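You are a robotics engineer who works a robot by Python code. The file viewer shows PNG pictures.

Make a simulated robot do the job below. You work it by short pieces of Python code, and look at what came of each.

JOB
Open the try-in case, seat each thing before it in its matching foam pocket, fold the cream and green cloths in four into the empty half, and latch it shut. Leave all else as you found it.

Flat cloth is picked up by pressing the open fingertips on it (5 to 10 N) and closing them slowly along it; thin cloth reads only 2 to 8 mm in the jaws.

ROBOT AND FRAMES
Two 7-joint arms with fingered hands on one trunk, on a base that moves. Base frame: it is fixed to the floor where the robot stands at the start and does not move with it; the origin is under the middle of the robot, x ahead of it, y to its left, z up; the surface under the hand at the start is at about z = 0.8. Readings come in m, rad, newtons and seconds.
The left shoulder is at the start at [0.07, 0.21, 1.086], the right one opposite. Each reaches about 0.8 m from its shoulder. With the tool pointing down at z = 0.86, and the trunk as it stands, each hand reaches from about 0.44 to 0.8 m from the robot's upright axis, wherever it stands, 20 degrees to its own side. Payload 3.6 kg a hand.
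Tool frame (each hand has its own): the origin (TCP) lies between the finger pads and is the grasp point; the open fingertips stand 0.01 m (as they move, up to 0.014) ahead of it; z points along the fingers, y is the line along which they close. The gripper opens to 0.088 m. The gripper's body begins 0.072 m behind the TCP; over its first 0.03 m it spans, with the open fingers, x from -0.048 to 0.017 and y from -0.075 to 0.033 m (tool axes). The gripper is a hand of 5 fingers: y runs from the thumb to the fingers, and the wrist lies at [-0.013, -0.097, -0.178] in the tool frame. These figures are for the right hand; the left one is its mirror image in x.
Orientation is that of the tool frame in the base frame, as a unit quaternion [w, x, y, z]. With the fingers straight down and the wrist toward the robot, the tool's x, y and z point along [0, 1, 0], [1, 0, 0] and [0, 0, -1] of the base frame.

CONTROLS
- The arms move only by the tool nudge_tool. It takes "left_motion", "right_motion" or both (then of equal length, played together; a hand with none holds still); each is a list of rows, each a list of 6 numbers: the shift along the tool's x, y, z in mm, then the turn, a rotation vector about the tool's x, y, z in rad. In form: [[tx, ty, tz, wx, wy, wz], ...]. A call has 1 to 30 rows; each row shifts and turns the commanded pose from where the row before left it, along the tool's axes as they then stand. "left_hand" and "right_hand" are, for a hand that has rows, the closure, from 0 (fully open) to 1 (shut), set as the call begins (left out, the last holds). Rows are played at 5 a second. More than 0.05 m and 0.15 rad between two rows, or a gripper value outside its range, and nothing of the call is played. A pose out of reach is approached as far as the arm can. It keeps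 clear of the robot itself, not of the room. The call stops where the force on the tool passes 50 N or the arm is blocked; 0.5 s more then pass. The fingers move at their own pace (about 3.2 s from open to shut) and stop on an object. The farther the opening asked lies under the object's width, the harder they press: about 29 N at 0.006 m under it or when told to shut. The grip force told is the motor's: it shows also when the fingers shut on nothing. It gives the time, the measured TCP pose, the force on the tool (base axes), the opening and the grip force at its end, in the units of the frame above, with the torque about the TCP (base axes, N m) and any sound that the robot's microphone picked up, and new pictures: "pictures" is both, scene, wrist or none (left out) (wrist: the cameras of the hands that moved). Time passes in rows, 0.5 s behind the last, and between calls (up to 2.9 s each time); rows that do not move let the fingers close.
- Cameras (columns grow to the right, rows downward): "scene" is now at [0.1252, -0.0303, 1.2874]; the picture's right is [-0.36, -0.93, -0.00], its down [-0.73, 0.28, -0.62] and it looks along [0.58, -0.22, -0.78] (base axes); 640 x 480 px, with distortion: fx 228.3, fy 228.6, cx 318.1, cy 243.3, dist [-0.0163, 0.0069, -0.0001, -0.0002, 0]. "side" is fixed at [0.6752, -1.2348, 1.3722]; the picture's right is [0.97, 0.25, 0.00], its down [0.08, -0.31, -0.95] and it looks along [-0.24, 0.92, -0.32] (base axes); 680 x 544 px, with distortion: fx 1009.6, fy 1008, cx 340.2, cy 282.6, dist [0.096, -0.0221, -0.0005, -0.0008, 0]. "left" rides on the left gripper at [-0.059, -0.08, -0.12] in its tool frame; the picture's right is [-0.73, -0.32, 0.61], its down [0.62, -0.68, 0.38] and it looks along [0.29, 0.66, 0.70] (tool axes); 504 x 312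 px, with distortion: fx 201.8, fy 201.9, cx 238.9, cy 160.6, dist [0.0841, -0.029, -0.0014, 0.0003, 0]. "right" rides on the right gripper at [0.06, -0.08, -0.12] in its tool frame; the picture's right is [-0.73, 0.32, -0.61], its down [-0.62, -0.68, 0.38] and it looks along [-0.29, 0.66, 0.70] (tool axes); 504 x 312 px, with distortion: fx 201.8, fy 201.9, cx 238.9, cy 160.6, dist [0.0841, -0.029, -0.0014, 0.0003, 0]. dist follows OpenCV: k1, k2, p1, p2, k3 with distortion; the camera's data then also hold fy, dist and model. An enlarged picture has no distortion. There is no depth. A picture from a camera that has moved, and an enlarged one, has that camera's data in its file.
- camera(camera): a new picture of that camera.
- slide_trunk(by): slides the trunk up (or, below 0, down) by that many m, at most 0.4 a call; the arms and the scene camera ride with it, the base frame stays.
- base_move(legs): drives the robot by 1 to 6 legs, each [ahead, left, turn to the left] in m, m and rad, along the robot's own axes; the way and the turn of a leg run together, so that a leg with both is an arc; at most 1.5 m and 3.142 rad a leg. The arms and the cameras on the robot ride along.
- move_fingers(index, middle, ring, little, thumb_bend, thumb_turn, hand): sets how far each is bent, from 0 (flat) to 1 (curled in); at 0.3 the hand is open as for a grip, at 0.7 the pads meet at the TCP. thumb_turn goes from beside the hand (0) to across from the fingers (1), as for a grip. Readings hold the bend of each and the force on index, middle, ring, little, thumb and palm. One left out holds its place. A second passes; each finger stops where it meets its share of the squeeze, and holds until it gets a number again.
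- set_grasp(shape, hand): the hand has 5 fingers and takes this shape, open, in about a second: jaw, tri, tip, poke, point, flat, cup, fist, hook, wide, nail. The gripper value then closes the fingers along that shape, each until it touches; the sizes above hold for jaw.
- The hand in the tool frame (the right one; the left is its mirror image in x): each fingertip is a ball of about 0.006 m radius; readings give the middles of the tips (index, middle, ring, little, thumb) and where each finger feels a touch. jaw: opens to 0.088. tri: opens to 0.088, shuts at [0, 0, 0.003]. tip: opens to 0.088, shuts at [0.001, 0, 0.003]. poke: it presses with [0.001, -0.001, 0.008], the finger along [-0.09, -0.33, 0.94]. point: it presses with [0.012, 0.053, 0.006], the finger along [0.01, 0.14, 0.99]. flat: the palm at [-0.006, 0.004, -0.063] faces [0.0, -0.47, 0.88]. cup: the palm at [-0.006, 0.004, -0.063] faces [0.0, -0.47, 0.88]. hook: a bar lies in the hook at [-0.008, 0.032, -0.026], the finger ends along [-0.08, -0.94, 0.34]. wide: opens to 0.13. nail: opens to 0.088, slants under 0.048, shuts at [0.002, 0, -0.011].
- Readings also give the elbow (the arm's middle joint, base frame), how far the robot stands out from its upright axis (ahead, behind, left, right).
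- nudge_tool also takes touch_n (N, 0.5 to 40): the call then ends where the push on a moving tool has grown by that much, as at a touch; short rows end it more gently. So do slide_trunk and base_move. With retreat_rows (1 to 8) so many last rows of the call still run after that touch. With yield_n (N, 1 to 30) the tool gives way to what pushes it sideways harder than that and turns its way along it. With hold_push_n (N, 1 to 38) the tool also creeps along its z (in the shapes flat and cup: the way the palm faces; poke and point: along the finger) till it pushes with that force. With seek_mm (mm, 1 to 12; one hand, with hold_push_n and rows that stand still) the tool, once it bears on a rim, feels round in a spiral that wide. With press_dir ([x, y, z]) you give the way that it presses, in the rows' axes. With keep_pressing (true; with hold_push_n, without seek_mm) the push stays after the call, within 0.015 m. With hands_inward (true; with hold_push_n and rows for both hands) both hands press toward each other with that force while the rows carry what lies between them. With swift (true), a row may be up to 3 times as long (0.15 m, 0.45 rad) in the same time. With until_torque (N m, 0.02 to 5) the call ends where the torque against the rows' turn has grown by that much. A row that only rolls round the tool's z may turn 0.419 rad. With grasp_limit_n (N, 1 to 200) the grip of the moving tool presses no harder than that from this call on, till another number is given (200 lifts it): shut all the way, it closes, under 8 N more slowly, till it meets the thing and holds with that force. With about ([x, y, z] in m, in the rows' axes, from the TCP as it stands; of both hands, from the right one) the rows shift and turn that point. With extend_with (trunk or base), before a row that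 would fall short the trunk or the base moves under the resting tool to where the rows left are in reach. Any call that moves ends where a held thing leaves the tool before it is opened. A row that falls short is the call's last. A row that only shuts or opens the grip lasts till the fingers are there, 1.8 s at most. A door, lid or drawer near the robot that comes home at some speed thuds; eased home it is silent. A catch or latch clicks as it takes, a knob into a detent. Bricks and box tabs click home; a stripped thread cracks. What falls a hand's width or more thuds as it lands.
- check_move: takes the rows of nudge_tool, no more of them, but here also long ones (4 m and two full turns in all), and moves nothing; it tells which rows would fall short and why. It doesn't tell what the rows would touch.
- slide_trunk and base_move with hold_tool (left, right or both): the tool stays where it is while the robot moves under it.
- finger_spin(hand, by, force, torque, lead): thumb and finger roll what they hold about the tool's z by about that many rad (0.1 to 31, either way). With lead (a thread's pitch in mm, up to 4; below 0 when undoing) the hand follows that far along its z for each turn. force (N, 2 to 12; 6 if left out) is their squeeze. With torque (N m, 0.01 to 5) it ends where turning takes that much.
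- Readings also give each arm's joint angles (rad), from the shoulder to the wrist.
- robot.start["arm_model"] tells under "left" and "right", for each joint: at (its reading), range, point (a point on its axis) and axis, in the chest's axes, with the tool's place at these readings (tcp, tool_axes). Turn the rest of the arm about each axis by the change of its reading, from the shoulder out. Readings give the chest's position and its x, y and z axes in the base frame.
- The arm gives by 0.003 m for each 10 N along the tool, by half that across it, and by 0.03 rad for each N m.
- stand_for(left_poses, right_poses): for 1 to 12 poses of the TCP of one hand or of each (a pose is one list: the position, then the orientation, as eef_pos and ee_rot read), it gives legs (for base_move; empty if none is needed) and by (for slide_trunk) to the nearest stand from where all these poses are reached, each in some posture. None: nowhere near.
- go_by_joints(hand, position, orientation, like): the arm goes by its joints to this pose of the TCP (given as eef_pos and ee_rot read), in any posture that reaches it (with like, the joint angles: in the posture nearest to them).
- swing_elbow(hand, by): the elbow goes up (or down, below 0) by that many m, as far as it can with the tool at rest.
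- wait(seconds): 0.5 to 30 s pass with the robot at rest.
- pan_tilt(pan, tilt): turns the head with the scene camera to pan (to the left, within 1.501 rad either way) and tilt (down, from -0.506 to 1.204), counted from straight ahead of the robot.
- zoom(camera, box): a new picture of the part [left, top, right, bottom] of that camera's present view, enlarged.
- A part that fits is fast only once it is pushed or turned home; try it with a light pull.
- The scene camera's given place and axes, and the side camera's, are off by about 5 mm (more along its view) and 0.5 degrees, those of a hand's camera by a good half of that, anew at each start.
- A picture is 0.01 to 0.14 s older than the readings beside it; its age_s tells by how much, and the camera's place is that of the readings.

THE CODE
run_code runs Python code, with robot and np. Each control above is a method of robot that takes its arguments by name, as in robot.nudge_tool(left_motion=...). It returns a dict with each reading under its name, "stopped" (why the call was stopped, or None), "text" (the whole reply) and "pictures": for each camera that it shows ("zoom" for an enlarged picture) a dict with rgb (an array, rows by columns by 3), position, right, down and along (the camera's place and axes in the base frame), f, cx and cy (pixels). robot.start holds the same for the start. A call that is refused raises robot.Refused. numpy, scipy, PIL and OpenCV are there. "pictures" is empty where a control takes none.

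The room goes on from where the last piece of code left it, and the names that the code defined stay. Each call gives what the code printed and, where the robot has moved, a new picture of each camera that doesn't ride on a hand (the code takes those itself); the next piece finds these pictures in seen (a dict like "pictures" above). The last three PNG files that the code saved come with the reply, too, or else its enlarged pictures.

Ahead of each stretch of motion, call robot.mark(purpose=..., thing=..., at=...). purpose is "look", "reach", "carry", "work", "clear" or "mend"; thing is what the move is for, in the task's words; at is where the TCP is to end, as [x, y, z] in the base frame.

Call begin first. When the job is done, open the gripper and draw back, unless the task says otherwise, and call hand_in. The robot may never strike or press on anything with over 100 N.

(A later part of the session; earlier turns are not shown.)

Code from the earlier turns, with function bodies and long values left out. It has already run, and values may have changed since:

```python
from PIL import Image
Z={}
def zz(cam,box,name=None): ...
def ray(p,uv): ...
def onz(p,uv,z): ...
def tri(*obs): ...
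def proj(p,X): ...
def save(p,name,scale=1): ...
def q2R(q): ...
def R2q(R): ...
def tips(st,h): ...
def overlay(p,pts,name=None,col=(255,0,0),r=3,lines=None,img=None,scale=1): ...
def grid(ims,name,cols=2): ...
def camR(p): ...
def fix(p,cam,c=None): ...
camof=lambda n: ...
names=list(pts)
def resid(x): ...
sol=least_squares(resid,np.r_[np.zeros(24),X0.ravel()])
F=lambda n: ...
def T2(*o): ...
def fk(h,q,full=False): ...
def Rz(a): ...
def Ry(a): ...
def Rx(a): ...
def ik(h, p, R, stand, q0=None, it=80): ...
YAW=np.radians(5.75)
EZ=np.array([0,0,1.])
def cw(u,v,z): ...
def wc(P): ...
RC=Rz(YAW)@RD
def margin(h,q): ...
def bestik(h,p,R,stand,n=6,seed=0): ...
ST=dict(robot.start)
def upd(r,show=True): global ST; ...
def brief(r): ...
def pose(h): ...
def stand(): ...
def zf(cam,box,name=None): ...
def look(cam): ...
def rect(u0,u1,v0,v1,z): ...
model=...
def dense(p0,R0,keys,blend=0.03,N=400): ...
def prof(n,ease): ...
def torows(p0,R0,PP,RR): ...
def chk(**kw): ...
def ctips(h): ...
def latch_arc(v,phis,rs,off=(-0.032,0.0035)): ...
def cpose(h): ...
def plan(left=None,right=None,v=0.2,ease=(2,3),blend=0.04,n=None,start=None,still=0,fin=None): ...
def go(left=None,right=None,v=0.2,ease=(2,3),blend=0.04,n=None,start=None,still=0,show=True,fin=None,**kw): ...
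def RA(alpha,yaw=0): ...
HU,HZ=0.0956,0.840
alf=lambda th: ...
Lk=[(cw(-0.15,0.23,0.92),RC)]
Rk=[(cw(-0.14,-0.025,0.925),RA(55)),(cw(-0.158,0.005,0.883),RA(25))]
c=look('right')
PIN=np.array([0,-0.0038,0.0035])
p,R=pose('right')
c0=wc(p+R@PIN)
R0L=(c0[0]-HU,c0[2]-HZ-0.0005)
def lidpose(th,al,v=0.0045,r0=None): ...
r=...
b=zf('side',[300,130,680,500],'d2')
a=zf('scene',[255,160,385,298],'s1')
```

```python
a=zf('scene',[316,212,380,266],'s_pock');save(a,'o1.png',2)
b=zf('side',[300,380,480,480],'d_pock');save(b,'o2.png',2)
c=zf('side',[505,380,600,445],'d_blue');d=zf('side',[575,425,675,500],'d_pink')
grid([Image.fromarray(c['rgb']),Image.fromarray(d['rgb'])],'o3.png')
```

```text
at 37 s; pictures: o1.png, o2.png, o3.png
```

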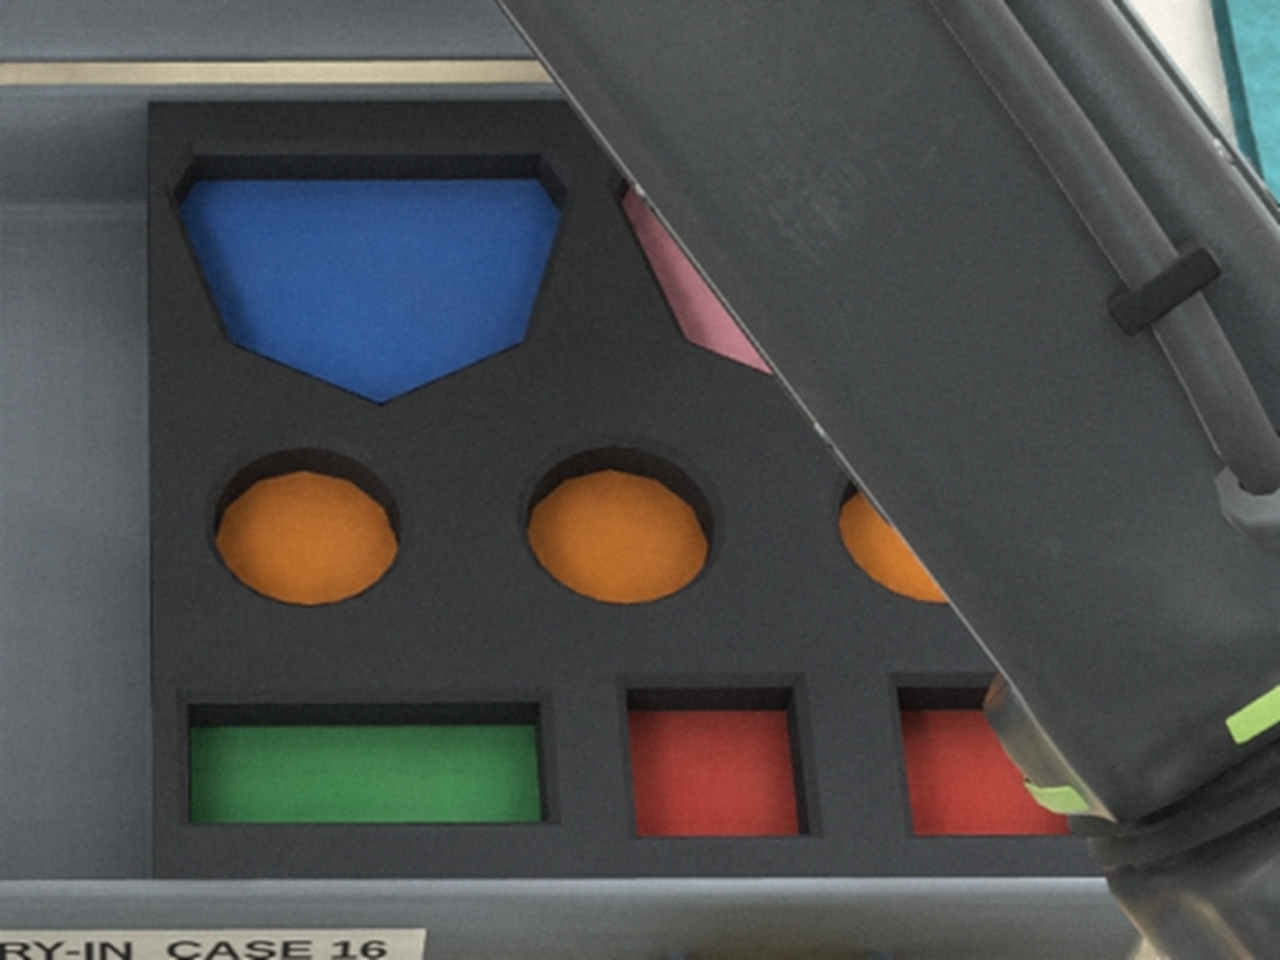

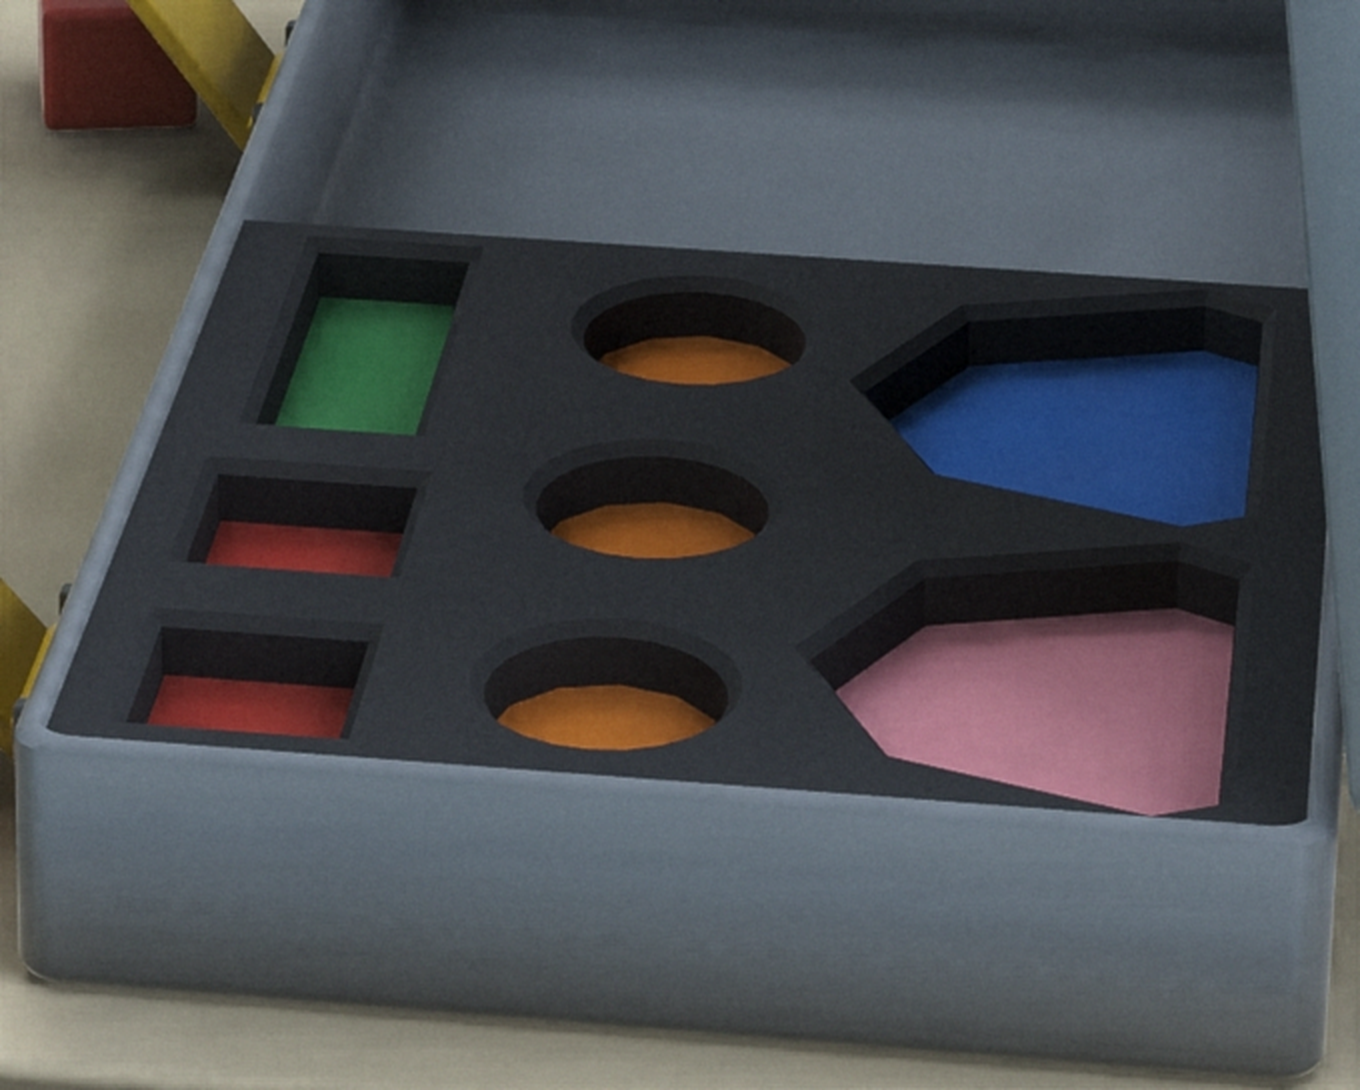

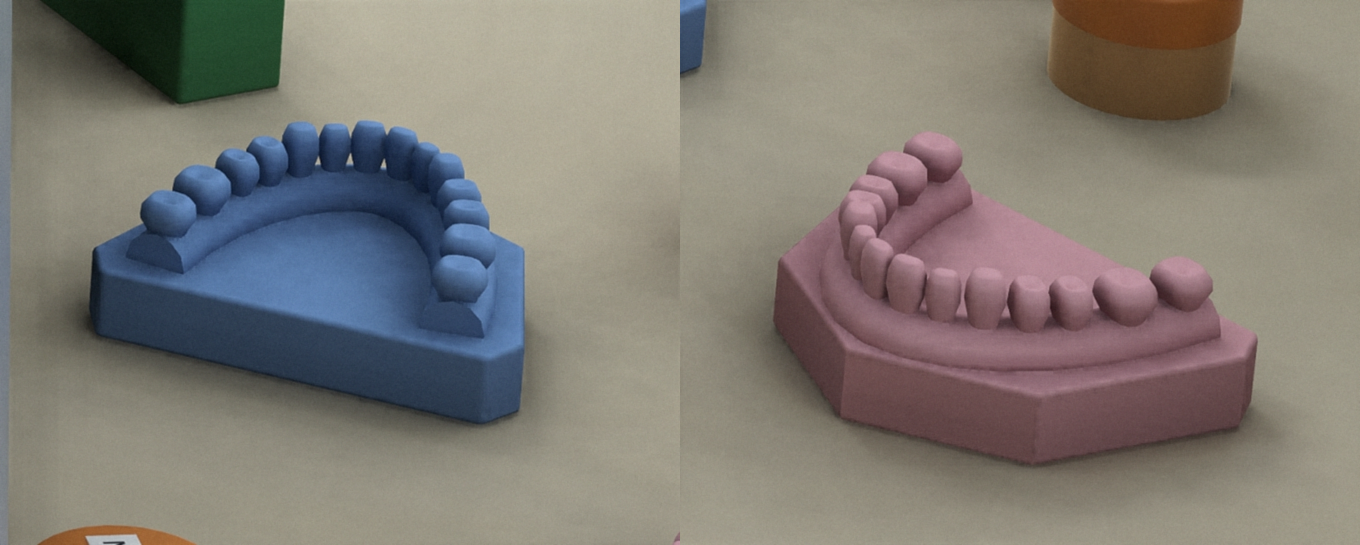

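```python
sp=Z['s_pock'];dp=Z['d_pock']
h2=lambda uv:((uv[0]+.5)/2-.5,(uv[1]+.5)/2-.5)
def t2(a,b,pa=None,pb=None):
    X,e=tri((pa or sp,h2(a)),(pb or dp,h2(b)));return wc(X),e
print('green inner top far-left',t2((188,703),(469,262)))
print('green floor far-left',t2((191,726),(455,305)))
print('green outer far-left',t2((176,689),(484,247)))
print('green outer near-left',t2((182,826),(307,237)))
print('red1 inner top far-left',t2((626,688),(417,488)))
print('red1 floor far-left',t2((629,711),(405,533)))
print('red2 inner top far-left',t2((896,687),(367,641)))
print('red2 floor far-left',t2((901,710),(355,688)))
print('blue apex',t2((381,404),(849,381)))
print('blue floor back-left',t2((196,181),(1257,366)))
print('foam back-left',t2((148,102),(1308,289)))
for n,pts_ in dict(green=[(188,703),(540,702)],red1=[(626,688),(793,687)],red2=[(896,687)],blue=[(193,155),(541,155),(567,190),(174,190)],or1=[(215,520),(401,520),(306,448)],or2=[(526,518),(714,518),(617,447)]).items():
    print(n,[wc(onz(sp,h2(uv),0.8275))[:2] for uv in pts_])
for n,pts_ in dict(green=[(319,253),(469,262)],red1=[(218,475),(417,488)],red2=[(162,627),(367,641)],blue=[(864,394),(969,320),(1204,306),(1262,323)],pink=[(808,661),(925,577),(1178,561),(1239,579)],or1=[(584,336),(796,346),(694,290)],or2=[(537,508),(769,514),(655,456)],or3=[(484,690),(730,700),(608,636)]).items():
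    print(n,[wc(onz(dp,h2(uv),0.8275))[:2] for uv in pts_])
print('rim',wc(onz(dp,h2((48,728)),0.84)),wc(onz(dp,h2((1305,822)),0.84)))
# casts
for uv in [(92,322),(100,335),(483,423),(520,410)]: print('blue bottom',wc(onz(Z['d_blue'],uv,0.8)))
for uv in [(776,328),(842,416),(1037,463),(1240,426),(1252,402)]: print('pink bottom',wc(onz(Z['d_pink'],(uv[0]-680,uv[1]),0.8)))
def height(p,uvb,uvt,z0=0.8):
    P=onz(p,uvb,z0);o,d=ray(p,uvt);t=((P-o)[:2]@d[:2])/(d[:2]@d[:2]);return (o+t*d)[2]-z0
print('base h',height(Z['d_blue'],(483,423),(486,360)),height(Z['d_pink'],(357,463),(358,396)))
print('teeth',wc(tri((Z['d_blue'],(461,264)),(F('s_things'),(318,185)))[0]),wc(tri((Z['d_blue'],(168,199)),(F('s_things'),(318,248)))[0]))
print('teeth',wc(tri((Z['d_pink'],(1183-680,266)),(F('s_things'),(441,57)))[0]),wc(tri((Z['d_pink'],(933-680,141)),(F('s_things'),(408,105)))[0]))
for k,P in zip(names,sol.x[24:].reshape(-1,3)): print(k,wc(P))
for uv in [(77,56),(128,47),(206,104),(158,111)]: print('paste top',wc(onz(F('d_things'),uv,0.826)))
for uv in [(136,233),(159,232),(177,241),(158,291),(134,282)][1:]: print('paste top l',wc(onz(F('l_things'),uv,0.826)))
for uv in [(407,184),(443,163),(508,184),(476,209)]: print('screw2 top',wc(onz(F('d_things'),uv,0.8245)))
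for uv in [(167,135),(210,137),(199,169),(153,166)]: print('screw2 top s',wc(onz(F('s_things'),uv,0.8245)))
for uv in [(81,395),(181,395)]: print('crown3',wc(onz(F('d_things'),uv,0.823)))
```

```text
green inner top far-left (array([-0.0518, -0.0032,  0.8372]), [0.0003, 0.0003])
green floor far-left (array([-0.0534, -0.0041,  0.8302]), [0.0004, 0.0004])
green outer far-left (array([-0.0497, -0.001 ,  0.839 ]), [0.0004, 0.0004])
green outer near-left (array([-0.0787, -0.0017,  0.8392]), [0.0003, 0.0003])
red1 inner top far-left (array([-0.0489, -0.0842,  0.8372]), [0.0003, 0.0003])
red1 floor far-left (array([-0.0502, -0.0855,  0.8303]), [0.0001, 0.0001])
red2 inner top far-left (array([-0.0492, -0.1341,  0.8373]), [0.0002, 0.0002])
red2 floor far-left (array([-0.0504, -0.1361,  0.8307]), [0.0001, 0.0001])
blue apex (array([ 0.0137, -0.0415,  0.839 ]), [0.0001, 0.0001])
blue floor back-left (array([ 0.0762, -0.0069,  0.8291]), [0.0003, 0.0003])
foam back-left (array([0.0852, 0.0022, 0.8403]), [0.0017, 0.0017])
green [array([-0.0463, -0.0035]), array([-0.0465, -0.0694])]
red1 [array([-0.0435, -0.0857]), array([-0.0434, -0.1171])]
red2 [array([-0.0435, -0.1364])]
blue [array([ 0.0838, -0.0066]), array([ 0.0834, -0.0777]), array([ 0.0744, -0.0824]), array([ 0.0748, -0.0026])]
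or1 [array([-0.0054, -0.0094]), array([-0.0056, -0.0452]), array([ 0.0112, -0.0274])]
or2 [array([-0.0053, -0.0693]), array([-0.0055, -0.1055]), array([ 0.0112, -0.088 ])]
green [array([-0.0795,  0.0176]), array([-0.0544,  0.0176])]
red1 [array([-0.0828, -0.0649]), array([-0.0514, -0.0649])]
red2 [array([-0.0829, -0.1156]), array([-0.0517, -0.1156])]
blue [array([ 0.0147, -0.0222]), array([0.0293, 0.0072]), array([0.0669, 0.0179]), array([0.0765, 0.0128])]
pink [array([ 0.0141, -0.1125]), array([ 0.0292, -0.0833]), array([ 0.067 , -0.0726]), array([ 0.0764, -0.0772])]
or1 [array([-0.0321, -0.0075]), array([ 0.0023, -0.0064]), array([-0.0163,  0.0122])]
or2 [array([-0.032, -0.069]), array([ 0.0037, -0.0659]), array([-0.0159, -0.0487])]
or3 [array([-0.0324, -0.1282]), array([ 0.0038, -0.1261]), array([-0.0163, -0.1089])]
rim [-0.0896 -0.1713  0.84  ] [ 0.0889 -0.1728  0.84  ]
blue bottom [0.1392 0.0261 0.8   ]
blue bottom [0.1405 0.0213 0.8   ]
blue bottom [ 0.2034 -0.0023  0.8   ]
blue bottom [0.2098 0.0033 0.8   ]
pink bottom [ 0.2158 -0.089   0.8   ]
pink bottom [ 0.2241 -0.1161  0.8   ]
pink bottom [ 0.2532 -0.1265  0.8   ]
pink bottom [ 0.2862 -0.1102  0.8   ]
pink bottom [ 0.2891 -0.1023  0.8   ]
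base h 0.011676054159683424 0.011803947989734498
teeth [0.1984 0.0085 0.8233] [0.1504 0.0265 0.8235]
teeth [ 0.2757 -0.1025  0.8228] [ 0.2407 -0.0652  0.823 ]
labTL [0.0178 0.0604 0.8693]
labTR [ 0.0175 -0.0597  0.8692]
labBR [-0.0174 -0.0597  0.8692]
labBL [-0.017   0.0605  0.8694]
crown2 [0.2847 0.0086 0.8241]
crown3 [ 0.142  -0.1075  0.8251]
screw2 [0.2626 0.0682 0.8242]
paste [0.1492 0.1441 0.826 ]
crown [-0.1394 -0.1388  0.8254]
screw [-0.1345  0.1325  0.8253]
latchRn [-0.1048 -0.1254  0.8687]
latchRf [-0.1052 -0.0941  0.8689]
paste top [0.1244 0.1631 0.826 ]
paste top [0.1446 0.1752 0.826 ]
paste top [0.1736 0.1226 0.826 ]
paste top [0.1552 0.1133 0.826 ]
paste top l [0.1688 0.122  0.826 ]
paste top l [0.1504 0.1122 0.826 ]
paste top l [0.1237 0.1604 0.826 ]
paste top l [0.1443 0.1776 0.826 ]
screw2 top [0.2442 0.0632 0.8245]
screw2 top [0.259  0.0837 0.8245]
screw2 top [0.2808 0.0684 0.8245]
screw2 top [0.267  0.0452 0.8245]
screw2 top s [0.2784 0.0722 0.8245]
screw2 top s [0.2648 0.0503 0.8245]
screw2 top s [0.2405 0.0645 0.8245]
screw2 top s [0.2553 0.0871 0.8245]
crown3 [ 0.126  -0.1117  0.823 ]
crown3 [ 0.1581 -0.1071  0.823 ]
at 37 s; pictures: none, as the robot has not moved
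```

```python
robot.mark(purpose='work',thing='lid of the try-in case (lower it to get at the things behind)',at=list(lidpose(0,25)[0]))
K=[lidpose(t,alf(t)) for t in list(range(81,3,-3))+[3]]
r=go(right=K,v=0.16,ease=(2,4),blend=0.0,start={'right':lidpose(84,alf(84))})
if not r['stopped']:
    r=go(right=[lidpose(0,25)],n=4,ease=(0,3),start={'right':lidpose(3,alf(3))},touch_n=6)
print(ctips('right'))
```

```text
L [0.2905 0.0852 0.9197] case [-0.1496  0.2293  0.9197] F [0.3, -0.1, 0.0] gap 0.0536 grip 0.1 ff [0.0, 0.1, 0.0, 0.0, 0.0, 0.0]
R [ 0.3545 -0.1341  0.869 ] case [-0.1079  0.0047  0.869 ] F [3.8, -1.6, 0.1] gap 0.0007 grip 14.3 ff [12.7, 2.9, 1.1, 0.1, 15.5, 0.1]
  > right joints allow a turn about the tool's z of: [0.873, -4.014]
  err right [ 0.5897  0.2915 -0.3868] mm  q [0.08, 0.206, -1.091, 1.388, -1.77, -1.147, 2.026]
L [0.2899 0.0852 0.9199] case [-0.1502  0.2294  0.9199] F [0.5, -0.4, -0.1] gap 0.0536 grip 0.1 ff [0.0, 0.0, 0.1, 0.0, 0.1, 0.0]
R [ 0.3532 -0.1341  0.86  ] case [-0.1092  0.0049  0.86  ] F [2.5, -2.3, 5.0] gap 0.0009 grip 13.8 ff [14.2, 4.7, 2.5, 0.0, 14.8, 0.0]
  > right joints allow a turn about the tool's z of: [0.873, -4.014]
  err right [0.414  0.4047 1.2917] mm  q [0.094, 0.187, -1.108, 1.311, -1.808, -1.187, 2.093]
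[[-0.1053  0.0057  0.8629]
 [-0.104  -0.0044  0.8633]
 [-0.1087 -0.0184  0.8627]
 [-0.118  -0.0308  0.8649]
 [-0.1121  0.004   0.8468]]
at 41 s; pictures: scene, side
```

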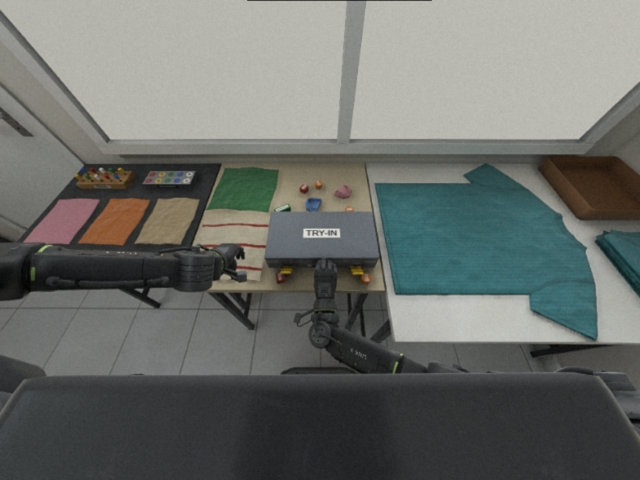

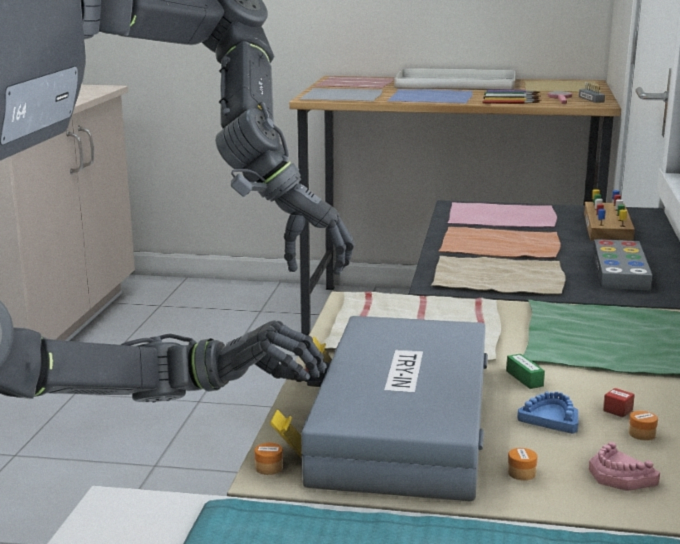

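```python
def RY(psi): return RA(90,psi)
def ikm(h,p,R,stand,n=5):
    q,e,P=bestik(h,p,R,stand,n=n);return (round(float(margin(h,q).min()),2) if e<1e-3 else None)
picks={'pink':('right',0.244,-0.096,45),'crown2':('right',0.285,0.009,30),'crown3':('right',0.142,-0.1075,50),
       'blueR':('right',0.18,0.03,-21),'blueL':('left',0.18,0.03,-21),'blueLax':('left',0.182,0.036,-111),'screw2R':('right',0.2626,0.068,57),'screw2L':('left',0.2626,0.068,-33),
       'pasteL30':('left',0.149,0.144,30),'pasteL-60':('left',0.149,0.144,-60),'pasteR':('right',0.149,0.144,30),
       'stR1':('right',0.06,0.25,40),'stR2':('right',-0.02,0.25,40),'stR3':('right',-0.10,0.25,40),'stR4':('right',0.05,0.34,40),'stR0':('right',0.06,0.25,0),
       'stL1':('left',0.05,0.38,30),'stL2':('left',-0.05,0.38,0)}
for (bu,bv,cz) in [(-0.38,0.1,1.285),(-0.33,0.12,1.285),(-0.38,0.1,1.2)]:
    b=cw(bu,bv,0);s=(b[0],b[1],YAW,cz)
    print((bu,bv,cz),{k:ikm(h,cw(u,v,0.815),RY(ps),s) for k,(h,u,v,ps) in picks.items()})
```

```text
(-0.38, 0.1, 1.285) {'pink': 0.69, 'crown2': 0.31, 'crown3': 0.85, 'blueR': 0.22, 'blueL': 0.45, 'blueLax': None, 'screw2R': None, 'screw2L': None, 'pasteL30': 0.15, 'pasteL-60': 0.85, 'pasteR': 0.62, 'stR1': 0.43, 'stR2': 0.42, 'stR3': 0.26, 'stR4': 0.11, 'stR0': 0.18, 'stL1': 0.21, 'stL2': 0.4}
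(-0.33, 0.12, 1.285) {'pink': 0.94, 'crown2': 0.81, 'crown3': 0.83, 'blueR': 0.15, 'blueL': 0.47, 'blueLax': None, 'screw2R': 0.69, 'screw2L': 0.44, 'pasteL30': 0.12, 'pasteL-60': 0.88, 'pasteR': 0.55, 'stR1': 0.47, 'stR2': 0.31, 'stR3': 0.25, 'stR4': 0.24, 'stR0': 0.15, 'stL1': 0.22, 'stL2': 0.3}
(-0.38, 0.1, 1.2) {'pink': 0.75, 'crown2': 0.73, 'crown3': 0.82, 'blueR': 0.21, 'blueL': 0.44, 'blueLax': None, 'screw2R': 0.6, 'screw2L': 0.48, 'pasteL30': 0.21, 'pasteL-60': 0.72, 'pasteR': 0.46, 'stR1': 0.43, 'stR2': 0.28, 'stR3': 0.15, 'stR4': 0.19, 'stR0': 0.16, 'stL1': 0.05, 'stL2': 0.13}
at 41 s; pictures: none, as the robot has not moved
```

```python
b=cw(-0.35,0.125,0);s=(b[0],b[1],YAW,1.285)
print({k:ikm(h,cw(u,v,0.82),RY(ps),s) for k,(h,u,v,ps) in picks.items() if k in('crown2','screw2R','screw2L','blueL','pink')})
robot.mark(purpose='clear',thing='lid tab of the try-in case',at=list(cw(-0.07,-0.25,0.96)))
r=upd(robot.nudge_tool(right_motion=[[0]*6],right_hand=0.68))
p,R=pose('right')
Rk=[(p-0.035*R[:,2]-0.002*EZ,R),(cw(-0.15,-0.01,0.915),RA(35)),(cw(-0.10,-0.16,0.965),RA(75,25)),(cw(-0.04,-0.29,0.96),RY(45))]
Lk=[(cw(-0.10,0.05,0.96),RY(-21))]
Lk=[(cw(-0.13,0.15,0.96),RY(-21))]
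chk(left=Lk,right=Rk,blend=0.025)
r=go(left=Lk,right=Rk,blend=0.025,start={'right':(p,R)})
```

```text
{'pink': 0.91, 'crown2': 0.75, 'blueL': 0.43, 'screw2R': 0.63, 'screw2L': 0.34}
L [0.2903 0.0852 0.9197] case [-0.1498  0.2294  0.9197] F [0.4, -0.3, 0.0] gap 0.0536 grip 0.1 ff [0.1, 0.0, 0.0, 0.1, 0.1, 0.0]
R [ 0.3535 -0.1343  0.8599] case [-0.1089  0.0046  0.8599] F [2.3, -3.1, 0.1] gap 0.0283 grip 0.1 ff [0.0, 0.1, 0.1, 0.1, 0.0, 0.0]
  > right joints allow a turn about the tool's z of: [0.873, -4.014]
15 rows: every row is in reach
left fingertips at the last pose, as now bent (base frame): [[0.347, -0.005, 0.956], [0.351, 0.008, 0.957], [0.355, 0.022, 0.96], [0.359, 0.034, 0.97], [0.286, 0.017, 0.957]]
right fingertips at the last pose, as now bent (base frame): [[0.462, -0.403, 0.952], [0.473, -0.412, 0.952], [0.483, -0.421, 0.955], [0.495, -0.427, 0.964], [0.44, -0.438, 0.953]]
L [0.3179 0.0083 0.9593] case [-0.13    0.1501  0.9593] F [0.3, -0.1, 0.1] gap 0.0536 grip 0.1 ff [0.0, 0.0, 0.0, 0.0, 0.0, 0.0]
R [ 0.4524 -0.4209  0.9552] case [-0.0392 -0.2904  0.9552] F [-0.5, -0.5, -0.1] gap 0.0281 grip 0.1 ff [0.0, 0.1, 0.0, 0.0, 0.0, 0.1]
  > left joints allow a turn about the tool's z of: [0.698, -1.745]
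  > right joints allow a turn about the tool's z of: [1.396, -1.047]
  err left [-0.0259  0.0792 -0.7   ] mm  q [1.55, 0.92, -2.11, 2.253, 0.482, -0.937, 1.41]
  err right [ 0.8442 -0.3516 -4.8   ] mm  q [0.838, 1.147, -1.089, 1.639, 1.564, -0.803, -0.469]
at 48 s; pictures: scene, side
```

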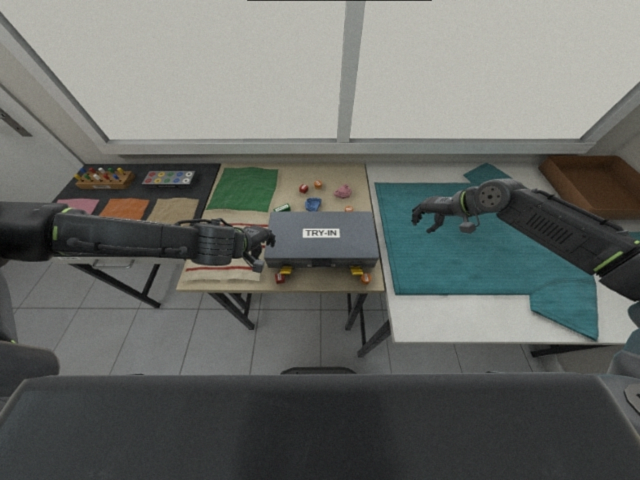

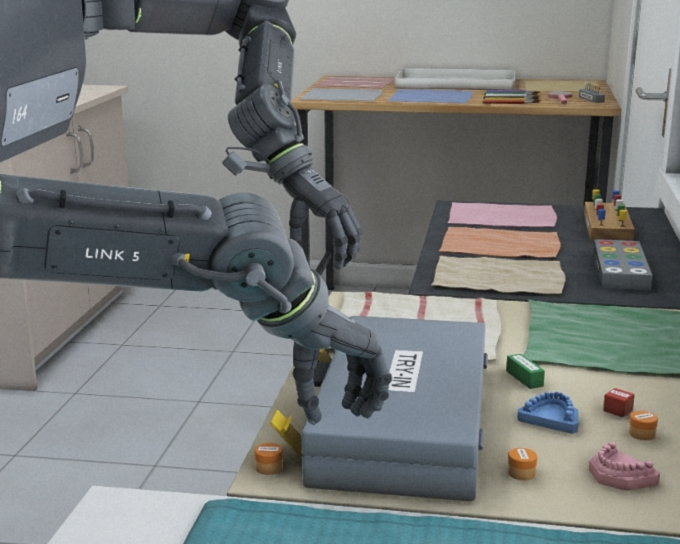

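```python
def drive(way,head=YAW,**kw):
    x,y,a=ST['robot x, y, heading'];p=np.array([x,y,0]);legs=[]
    for i,w in enumerate(way):
        t=cw(w[0],w[1],0);da=head-a if i==0 else 0
        d=Rz(-a-da/2)@(t-p);legs.append([float(d[0]),float(d[1]),float(da)]);p=t;a+=da
    r=upd(robot.base_move(legs=legs,**kw));x,y,a=ST['robot x, y, heading'];print('base',wc([x,y,0]),a,ST['chest position']);return r
robot.mark(purpose='reach',thing='blue cast behind the case',at=list(cw(0.18,0.03,0.815)))
r=drive([(-0.50,0.11),(-0.35,0.125)])
r=upd(robot.set_grasp(shape='tri',hand='left'),False);print(ST['left_fingertips'],ST['left_bend'])
a=zf('scene',[290,185,420,280],'s2');save(a,'o1.png',2)
c=look('left');save(c,'o2.png',2)
```

```text
L [0.516  0.1389 0.9601] case [0.0802 0.2602 0.9601] F [0.4, -0.4, 0.5] gap 0.0536 grip 0.0 ff [0.0, 0.0, 0.0, 0.1, 0.0, 0.1]
R [ 0.6488 -0.2913  0.9552] case [ 0.1692 -0.1812  0.9552] F [0.0, 0.0, -0.2] gap 0.0281 grip 0.0 ff [0.0, 0.0, 0.0, 0.0, 0.0, 0.0]
base [-0.3467  0.1195  0.    ] 0.1 [0.1051, -0.0411, 1.2847]
[[-0.0076, 0.0477, 0.0033], [0.0071, 0.051, 0.0034], [0.0207, -0.0062, -0.0429], [0.0291, -0.0076, -0.0471], [0.0007, -0.0493, 0.0022]] [0.31, 0.3, 0.92, 0.92, 0.34, 0.98]
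at 52 s; pictures: scene, side, o1.png, o2.png
```

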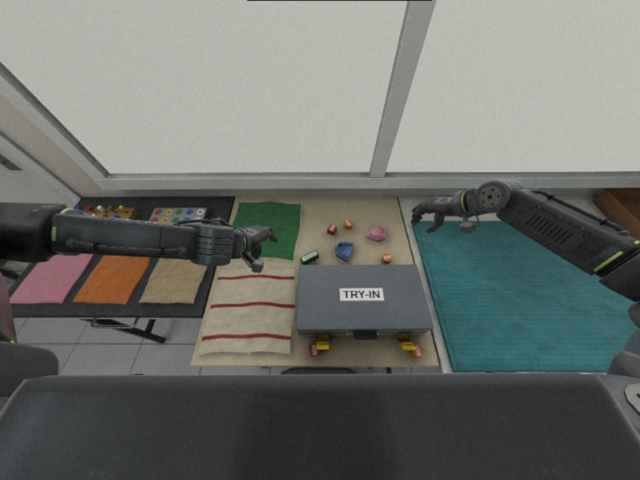

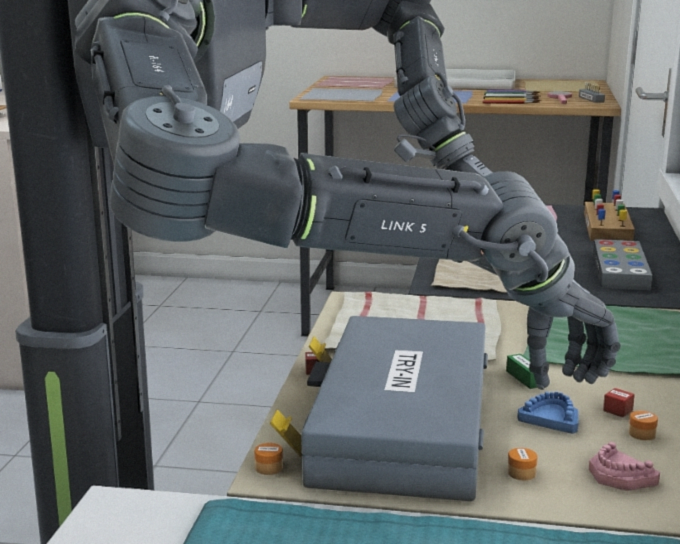

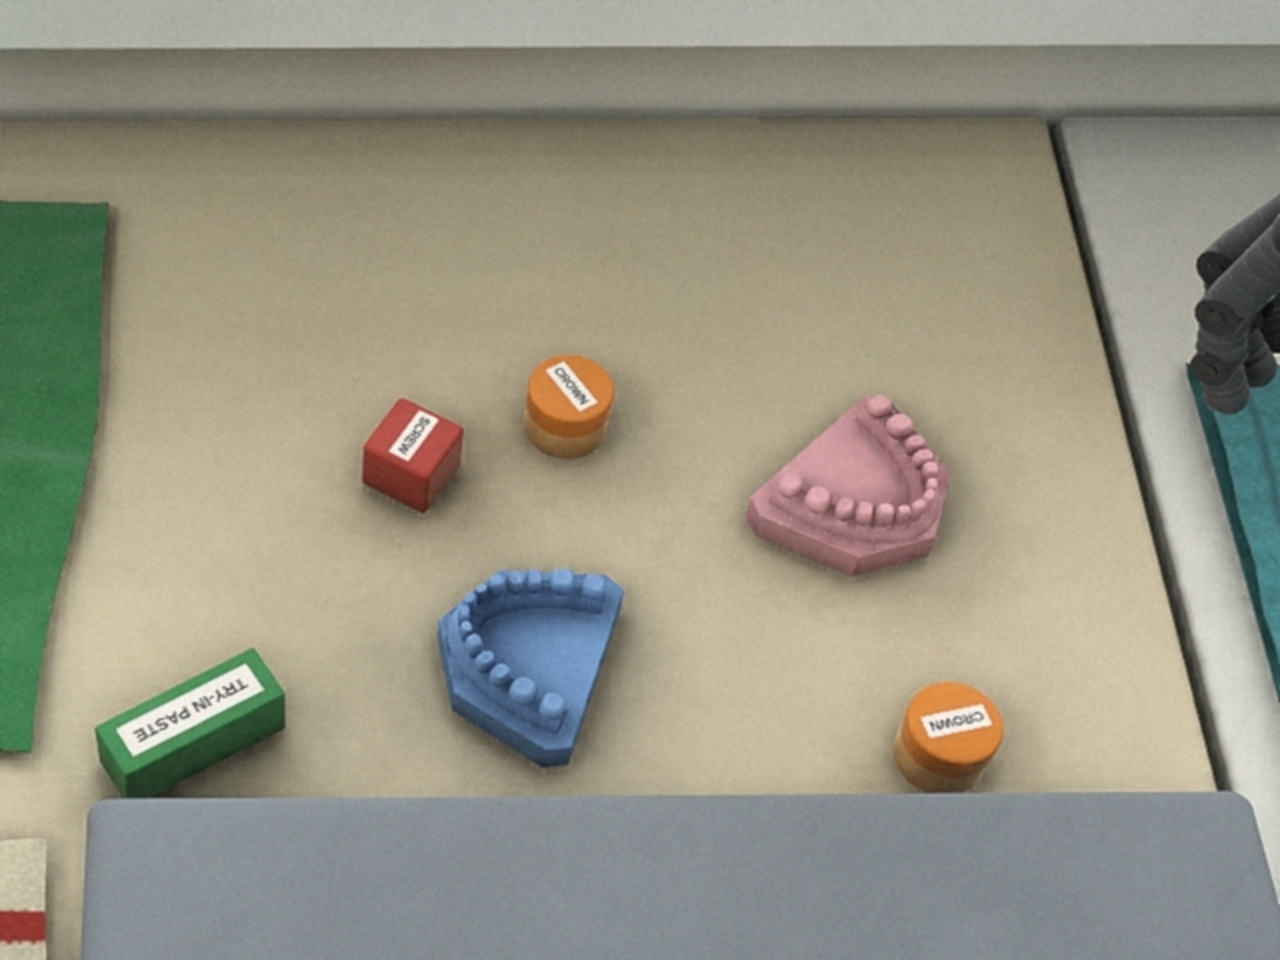

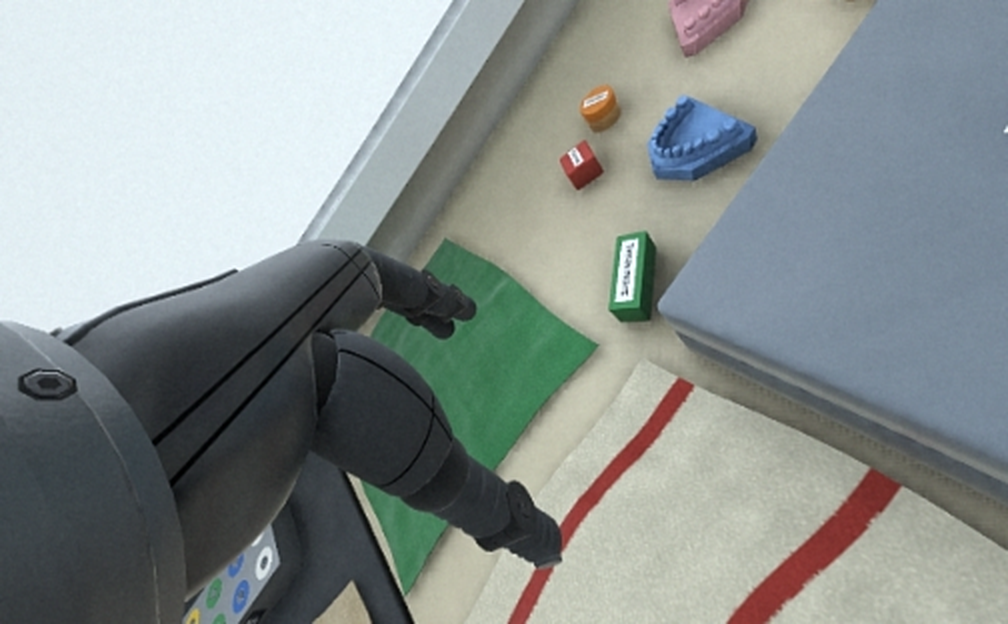

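```python
s2=Z['s2']
def oc(p,uv,z,sc=2): return wc(onz(p,((uv[0]+.5)/sc-.5,(uv[1]+.5)/sc-.5),z))[:2]
print('blue top',[oc(s2,uv,0.8117) for uv in [(623,588),(570,749),(543,753),(451,696),(438,622),(607,574)]])
print('pink top',[oc(s2,uv,0.8117) for uv in [(750,497),(748,517),(854,558),(936,538),(949,468),(866,398)]])
print('teeth b',[oc(s2,uv,0.8233) for uv in [(593,582),(552,701)]],'p',[oc(s2,uv,0.823) for uv in [(790,481),(880,402)]])
print('screw2',[oc(s2,uv,0.8245) for uv in [(401,398),(464,427),(429,481),(363,449)]],oc(s2,(413,436),0.8245))
print('paste',[oc(s2,uv,0.826) for uv in [(96,729),(254,649),(285,696),(126,779)]],oc(s2,(190,710),0.826))
print('crowns',oc(s2,(571,387),0.8245),oc(s2,(956,721),0.825))
print('case back',oc(s2,(100,799),0.868),oc(s2,(1235,791),0.868))
```

```text
blue top [array([ 0.2046, -0.0044]), array([0.1401, 0.0196]), array([0.1386, 0.0288]), array([0.1612, 0.0588]), array([0.1912, 0.0618]), array([0.2106, 0.0007])]
pink top [array([ 0.2434, -0.0543]), array([ 0.2346, -0.0525]), array([ 0.2164, -0.0881]), array([ 0.2247, -0.1189]), array([ 0.2555, -0.1289]), array([ 0.2881, -0.1033])]
teeth b [array([0.1998, 0.008 ]), array([0.1522, 0.0259])] p [array([ 0.2424, -0.0666]), array([ 0.2776, -0.1044])]
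screw2 [array([0.2803, 0.0718]), array([0.2667, 0.0494]), array([0.2428, 0.0633]), array([0.2572, 0.0865])] [0.2629 0.0682]
paste [array([0.1416, 0.1792]), array([0.1722, 0.1264]), array([0.1536, 0.116 ]), array([0.1227, 0.1687])] [0.1485 0.1479]
crowns [0.2846 0.0089] [ 0.1421 -0.1083]
case back [0.0937 0.1734] [ 0.0927 -0.1745]
at 52 s; pictures: none, as the robot has not moved
```

```python
def cpose(h):
    p,R=pose(h);f=np.array(ST[h+'_wrist_force'],float)
    if np.linalg.norm(f)>4.5:
        fl=R.T@f;p=p-R@(fl*np.array([0.00015,0.00015,0.00033]))
    return p,R
def clos(gap): return float(np.clip(1-gap/0.088,0,1))
def H(h,c): return {h+'_hand':c}
def ok(r): 
    if r['stopped']: raise RuntimeError(r['stopped'])
def reach(h,P,R,gap,via=(),hover=0.035,other=None,fin=None,v=0.22,**kw):
    K=list(via)+[(P+EZ*(hover+0.03),R),(P+EZ*hover,R)]
    a={h:K};a.update(other or {})
    t=robot.check_move(**plan(**a,fin=fin,v=v))['text']
    if 'every row is in reach' not in t: print(t);raise RuntimeError('reach')
    ok(go(**a,fin=fin,v=v,**H(h,clos(gap)),**kw))
def descend(h,P,R,n=4,**kw):
    r=go(**{h:[(P,R)]},n=n,ease=(1,2),**kw);return r
def grip(h,force):
    r=upd(robot.nudge_tool(**{h+'_motion':[[0]*6]},**H(h,1.0),grasp_limit_n=force));print(ST[h+'_fingertips']);return r
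P=cw(0.1806,0.0302,0.8135);R=RY(-20)
robot.mark(purpose='reach',thing='blue cast',at=list(P))
reach('left',P,R,0.088,via=[(cw(0.15,0.09,0.92),R)])
ok(descend('left',P,R))
print(ctips('left'))
grip('left',8)
c=look('left');save(c,'o2.png',2)
b=zf('side',[490,340,620,450],'d2');save(b,'o1.png')
```

```text
L [ 0.6384 -0.081   0.8486] case [0.1799 0.0291 0.8486] F [0.9, 0.4, 0.0] gap 0.0823 grip 0.0 ff [0.0, 0.0, 0.0, 0.0, 0.1, 0.0]
R [ 0.6496 -0.2916  0.9548] case [ 0.17   -0.1815  0.9548] F [-0.5, 0.1, -0.1] gap 0.0281 grip 0.0 ff [0.0, 0.1, 0.0, 0.1, 0.0, 0.0]
  > left joints allow a turn about the tool's z of: [0.524, -1.047]
  err left [-0.5656 -1.142   0.1   ] mm  q [1.23, 0.038, -1.981, 1.257, 0.6, -0.84, 1.438]
L [ 0.6397 -0.0797  0.8138] case [0.1813 0.0303 0.8138] F [0.4, 0.1, 0.4] gap 0.0823 grip 0.1 ff [0.1, 0.0, 0.0, 0.0, 0.0, 0.0]
R [ 0.6496 -0.2916  0.9548] case [ 0.17   -0.1815  0.9548] F [-0.4, 0.1, -0.2] gap 0.0281 grip 0.0 ff [0.0, 0.1, 0.1, 0.1, 0.0, 0.0]
  > left joints allow a turn about the tool's z of: [0.524, -0.873]
  err left [0.7344 0.158  0.3   ] mm  q [1.147, -0.002, -1.988, 1.127, 0.548, -0.78, 1.438]
[[0.2254 0.0068 0.8113]
 [0.2317 0.0196 0.8105]
 [0.1825 0.0522 0.8605]
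 [0.1857 0.0607 0.8641]
 [0.1341 0.0479 0.8131]]
L [ 0.6399 -0.0787  0.8137] case [0.1816 0.0313 0.8137] F [0.5, -0.2, 0.1] gap 0.0651 grip 8.1 ff [1.7, 5.0, 0.1, 0.1, 6.1, 0.0]
R [ 0.6496 -0.2916  0.9548] case [ 0.17   -0.1815  0.9548] F [-0.3, 0.2, -0.4] gap 0.0281 grip 0.1 ff [0.1, 0.1, 0.0, 0.0, 0.0, 0.0]
  > left joints allow a turn about the tool's z of: [0.524, -0.873]
[[-0.0073, 0.0432, 0.0043], [0.0075, 0.0377, 0.003], [0.0214, -0.0058, -0.0542], [0.0307, -0.0062, -0.0602], [-0.0011, -0.0352, 0.0032]]
at 58 s; pictures: scene, side, o2.png, o1.png
```

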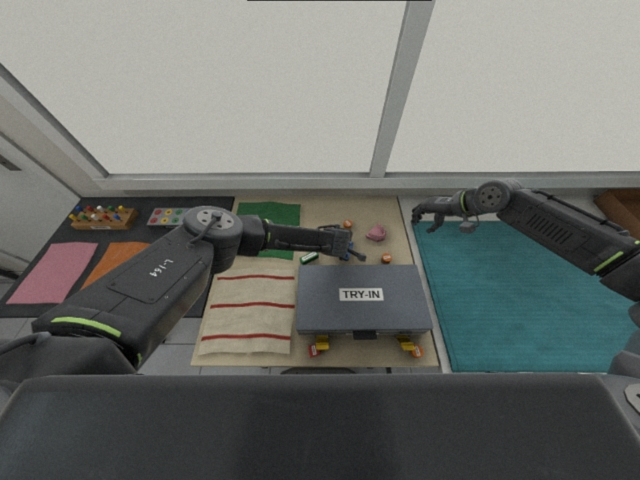

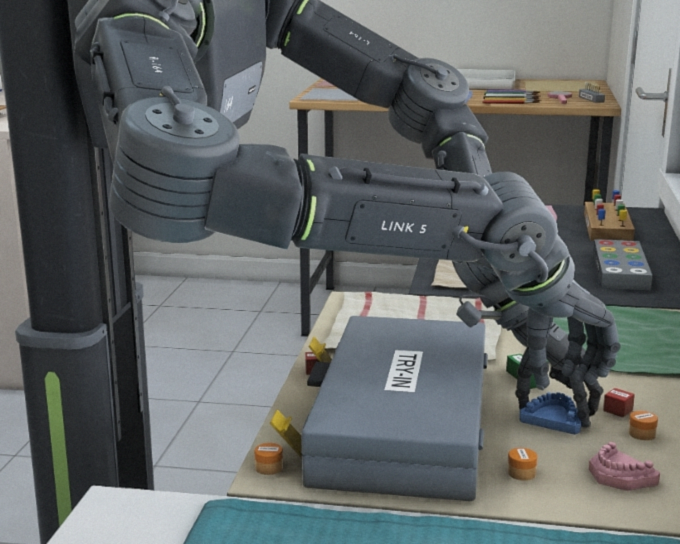

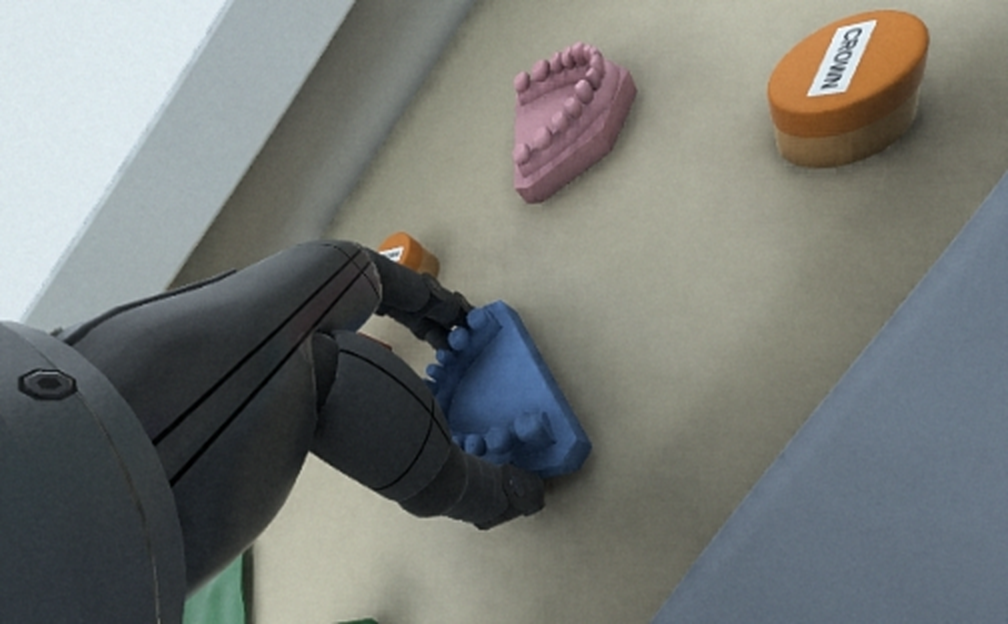

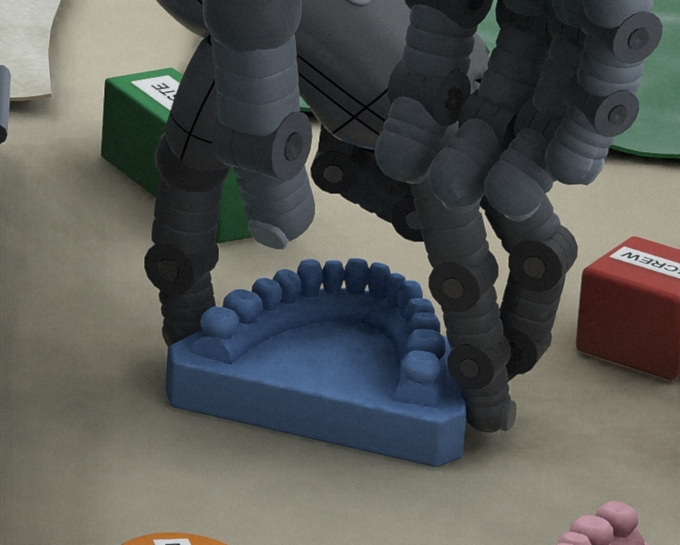

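```python
def carry(h,P,R,zc=0.905,hover=0.015,via=(),v=0.22,other=None,fin=None,up=0.05,**kw):
    p,R0=pose(h);c=wc(p);t=wc(P)
    d=np.r_[t[:2]-c[:2],0];d/=np.linalg.norm(d)
    K=[(p+EZ*up,R0),(cw(c[0]+0.03*d[0],c[1]+0.03*d[1],zc),R0)]+list(via)+[(cw(t[0]-0.02*d[0],t[1]-0.02*d[1],zc),R),(P+EZ*max(hover+0.015,min(0.045,zc-P[2]-0.015)),R),(P+EZ*hover,R)]
    a={h:K};a.update(other or {})
    t=robot.check_move(**plan(**a,fin=fin,v=v,blend=0.03))['text']
    if 'every row is in reach' not in t: print(t);raise RuntimeError('reach')
    ok(go(**a,fin=fin,v=v,blend=0.03,**kw))
def release(h,gap):
    return upd(robot.nudge_tool(**{h+'_motion':[[0]*6]},**H(h,clos(gap))))
P=cw(0.05,0.385,0.8135+0.002);R=RY(15)
robot.mark(purpose='carry',thing='blue cast (to the front, clear of the lid)',at=list(P))
carry('left',P,R)
r=descend('left',P,R,n=3,touch_n=4)
c=look('left');save(c,'o2.png',2)
```

```text
L [0.4721 0.2592 0.831 ] case [0.0485 0.3843 0.831 ] F [0.3, 0.0, -0.2] gap 0.064 grip 7.6 ff [1.7, 5.0, 0.0, 0.0, 6.5, 0.1]
R [ 0.6495 -0.2908  0.955 ] case [ 0.1699 -0.1807  0.955 ] F [-0.5, -0.6, 0.0] gap 0.0281 grip 0.2 ff [0.0, 0.0, 0.0, 0.0, 0.0, 0.0]
  > left joints allow a turn about the tool's z of: [5.934, -1.047]
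  err left [-1.376  -0.8723  0.5   ] mm  q [1.164, 1.028, -2.145, 2.054, 0.075, -1.1, 2.025]
L [0.4734 0.2599 0.8153] case [0.0499 0.3848 0.8153] F [0.4, -0.3, -0.4] gap 0.0646 grip 7.6 ff [1.8, 4.9, 0.0, 0.0, 6.5, 0.0]
R [ 0.6494 -0.2908  0.9551] case [ 0.1698 -0.1807  0.9551] F [-0.6, -0.4, -0.2] gap 0.0281 grip 0.0 ff [0.0, 0.0, 0.0, 0.1, 0.1, 0.0]
  > left joints allow a turn about the tool's z of: [5.934, -1.222]
  err left [-0.076  -0.1723 -0.2   ] mm  q [1.126, 1.002, -2.136, 1.998, 0.054, -1.072, 2.054]
at 64 s; pictures: scene, side, o2.png
```

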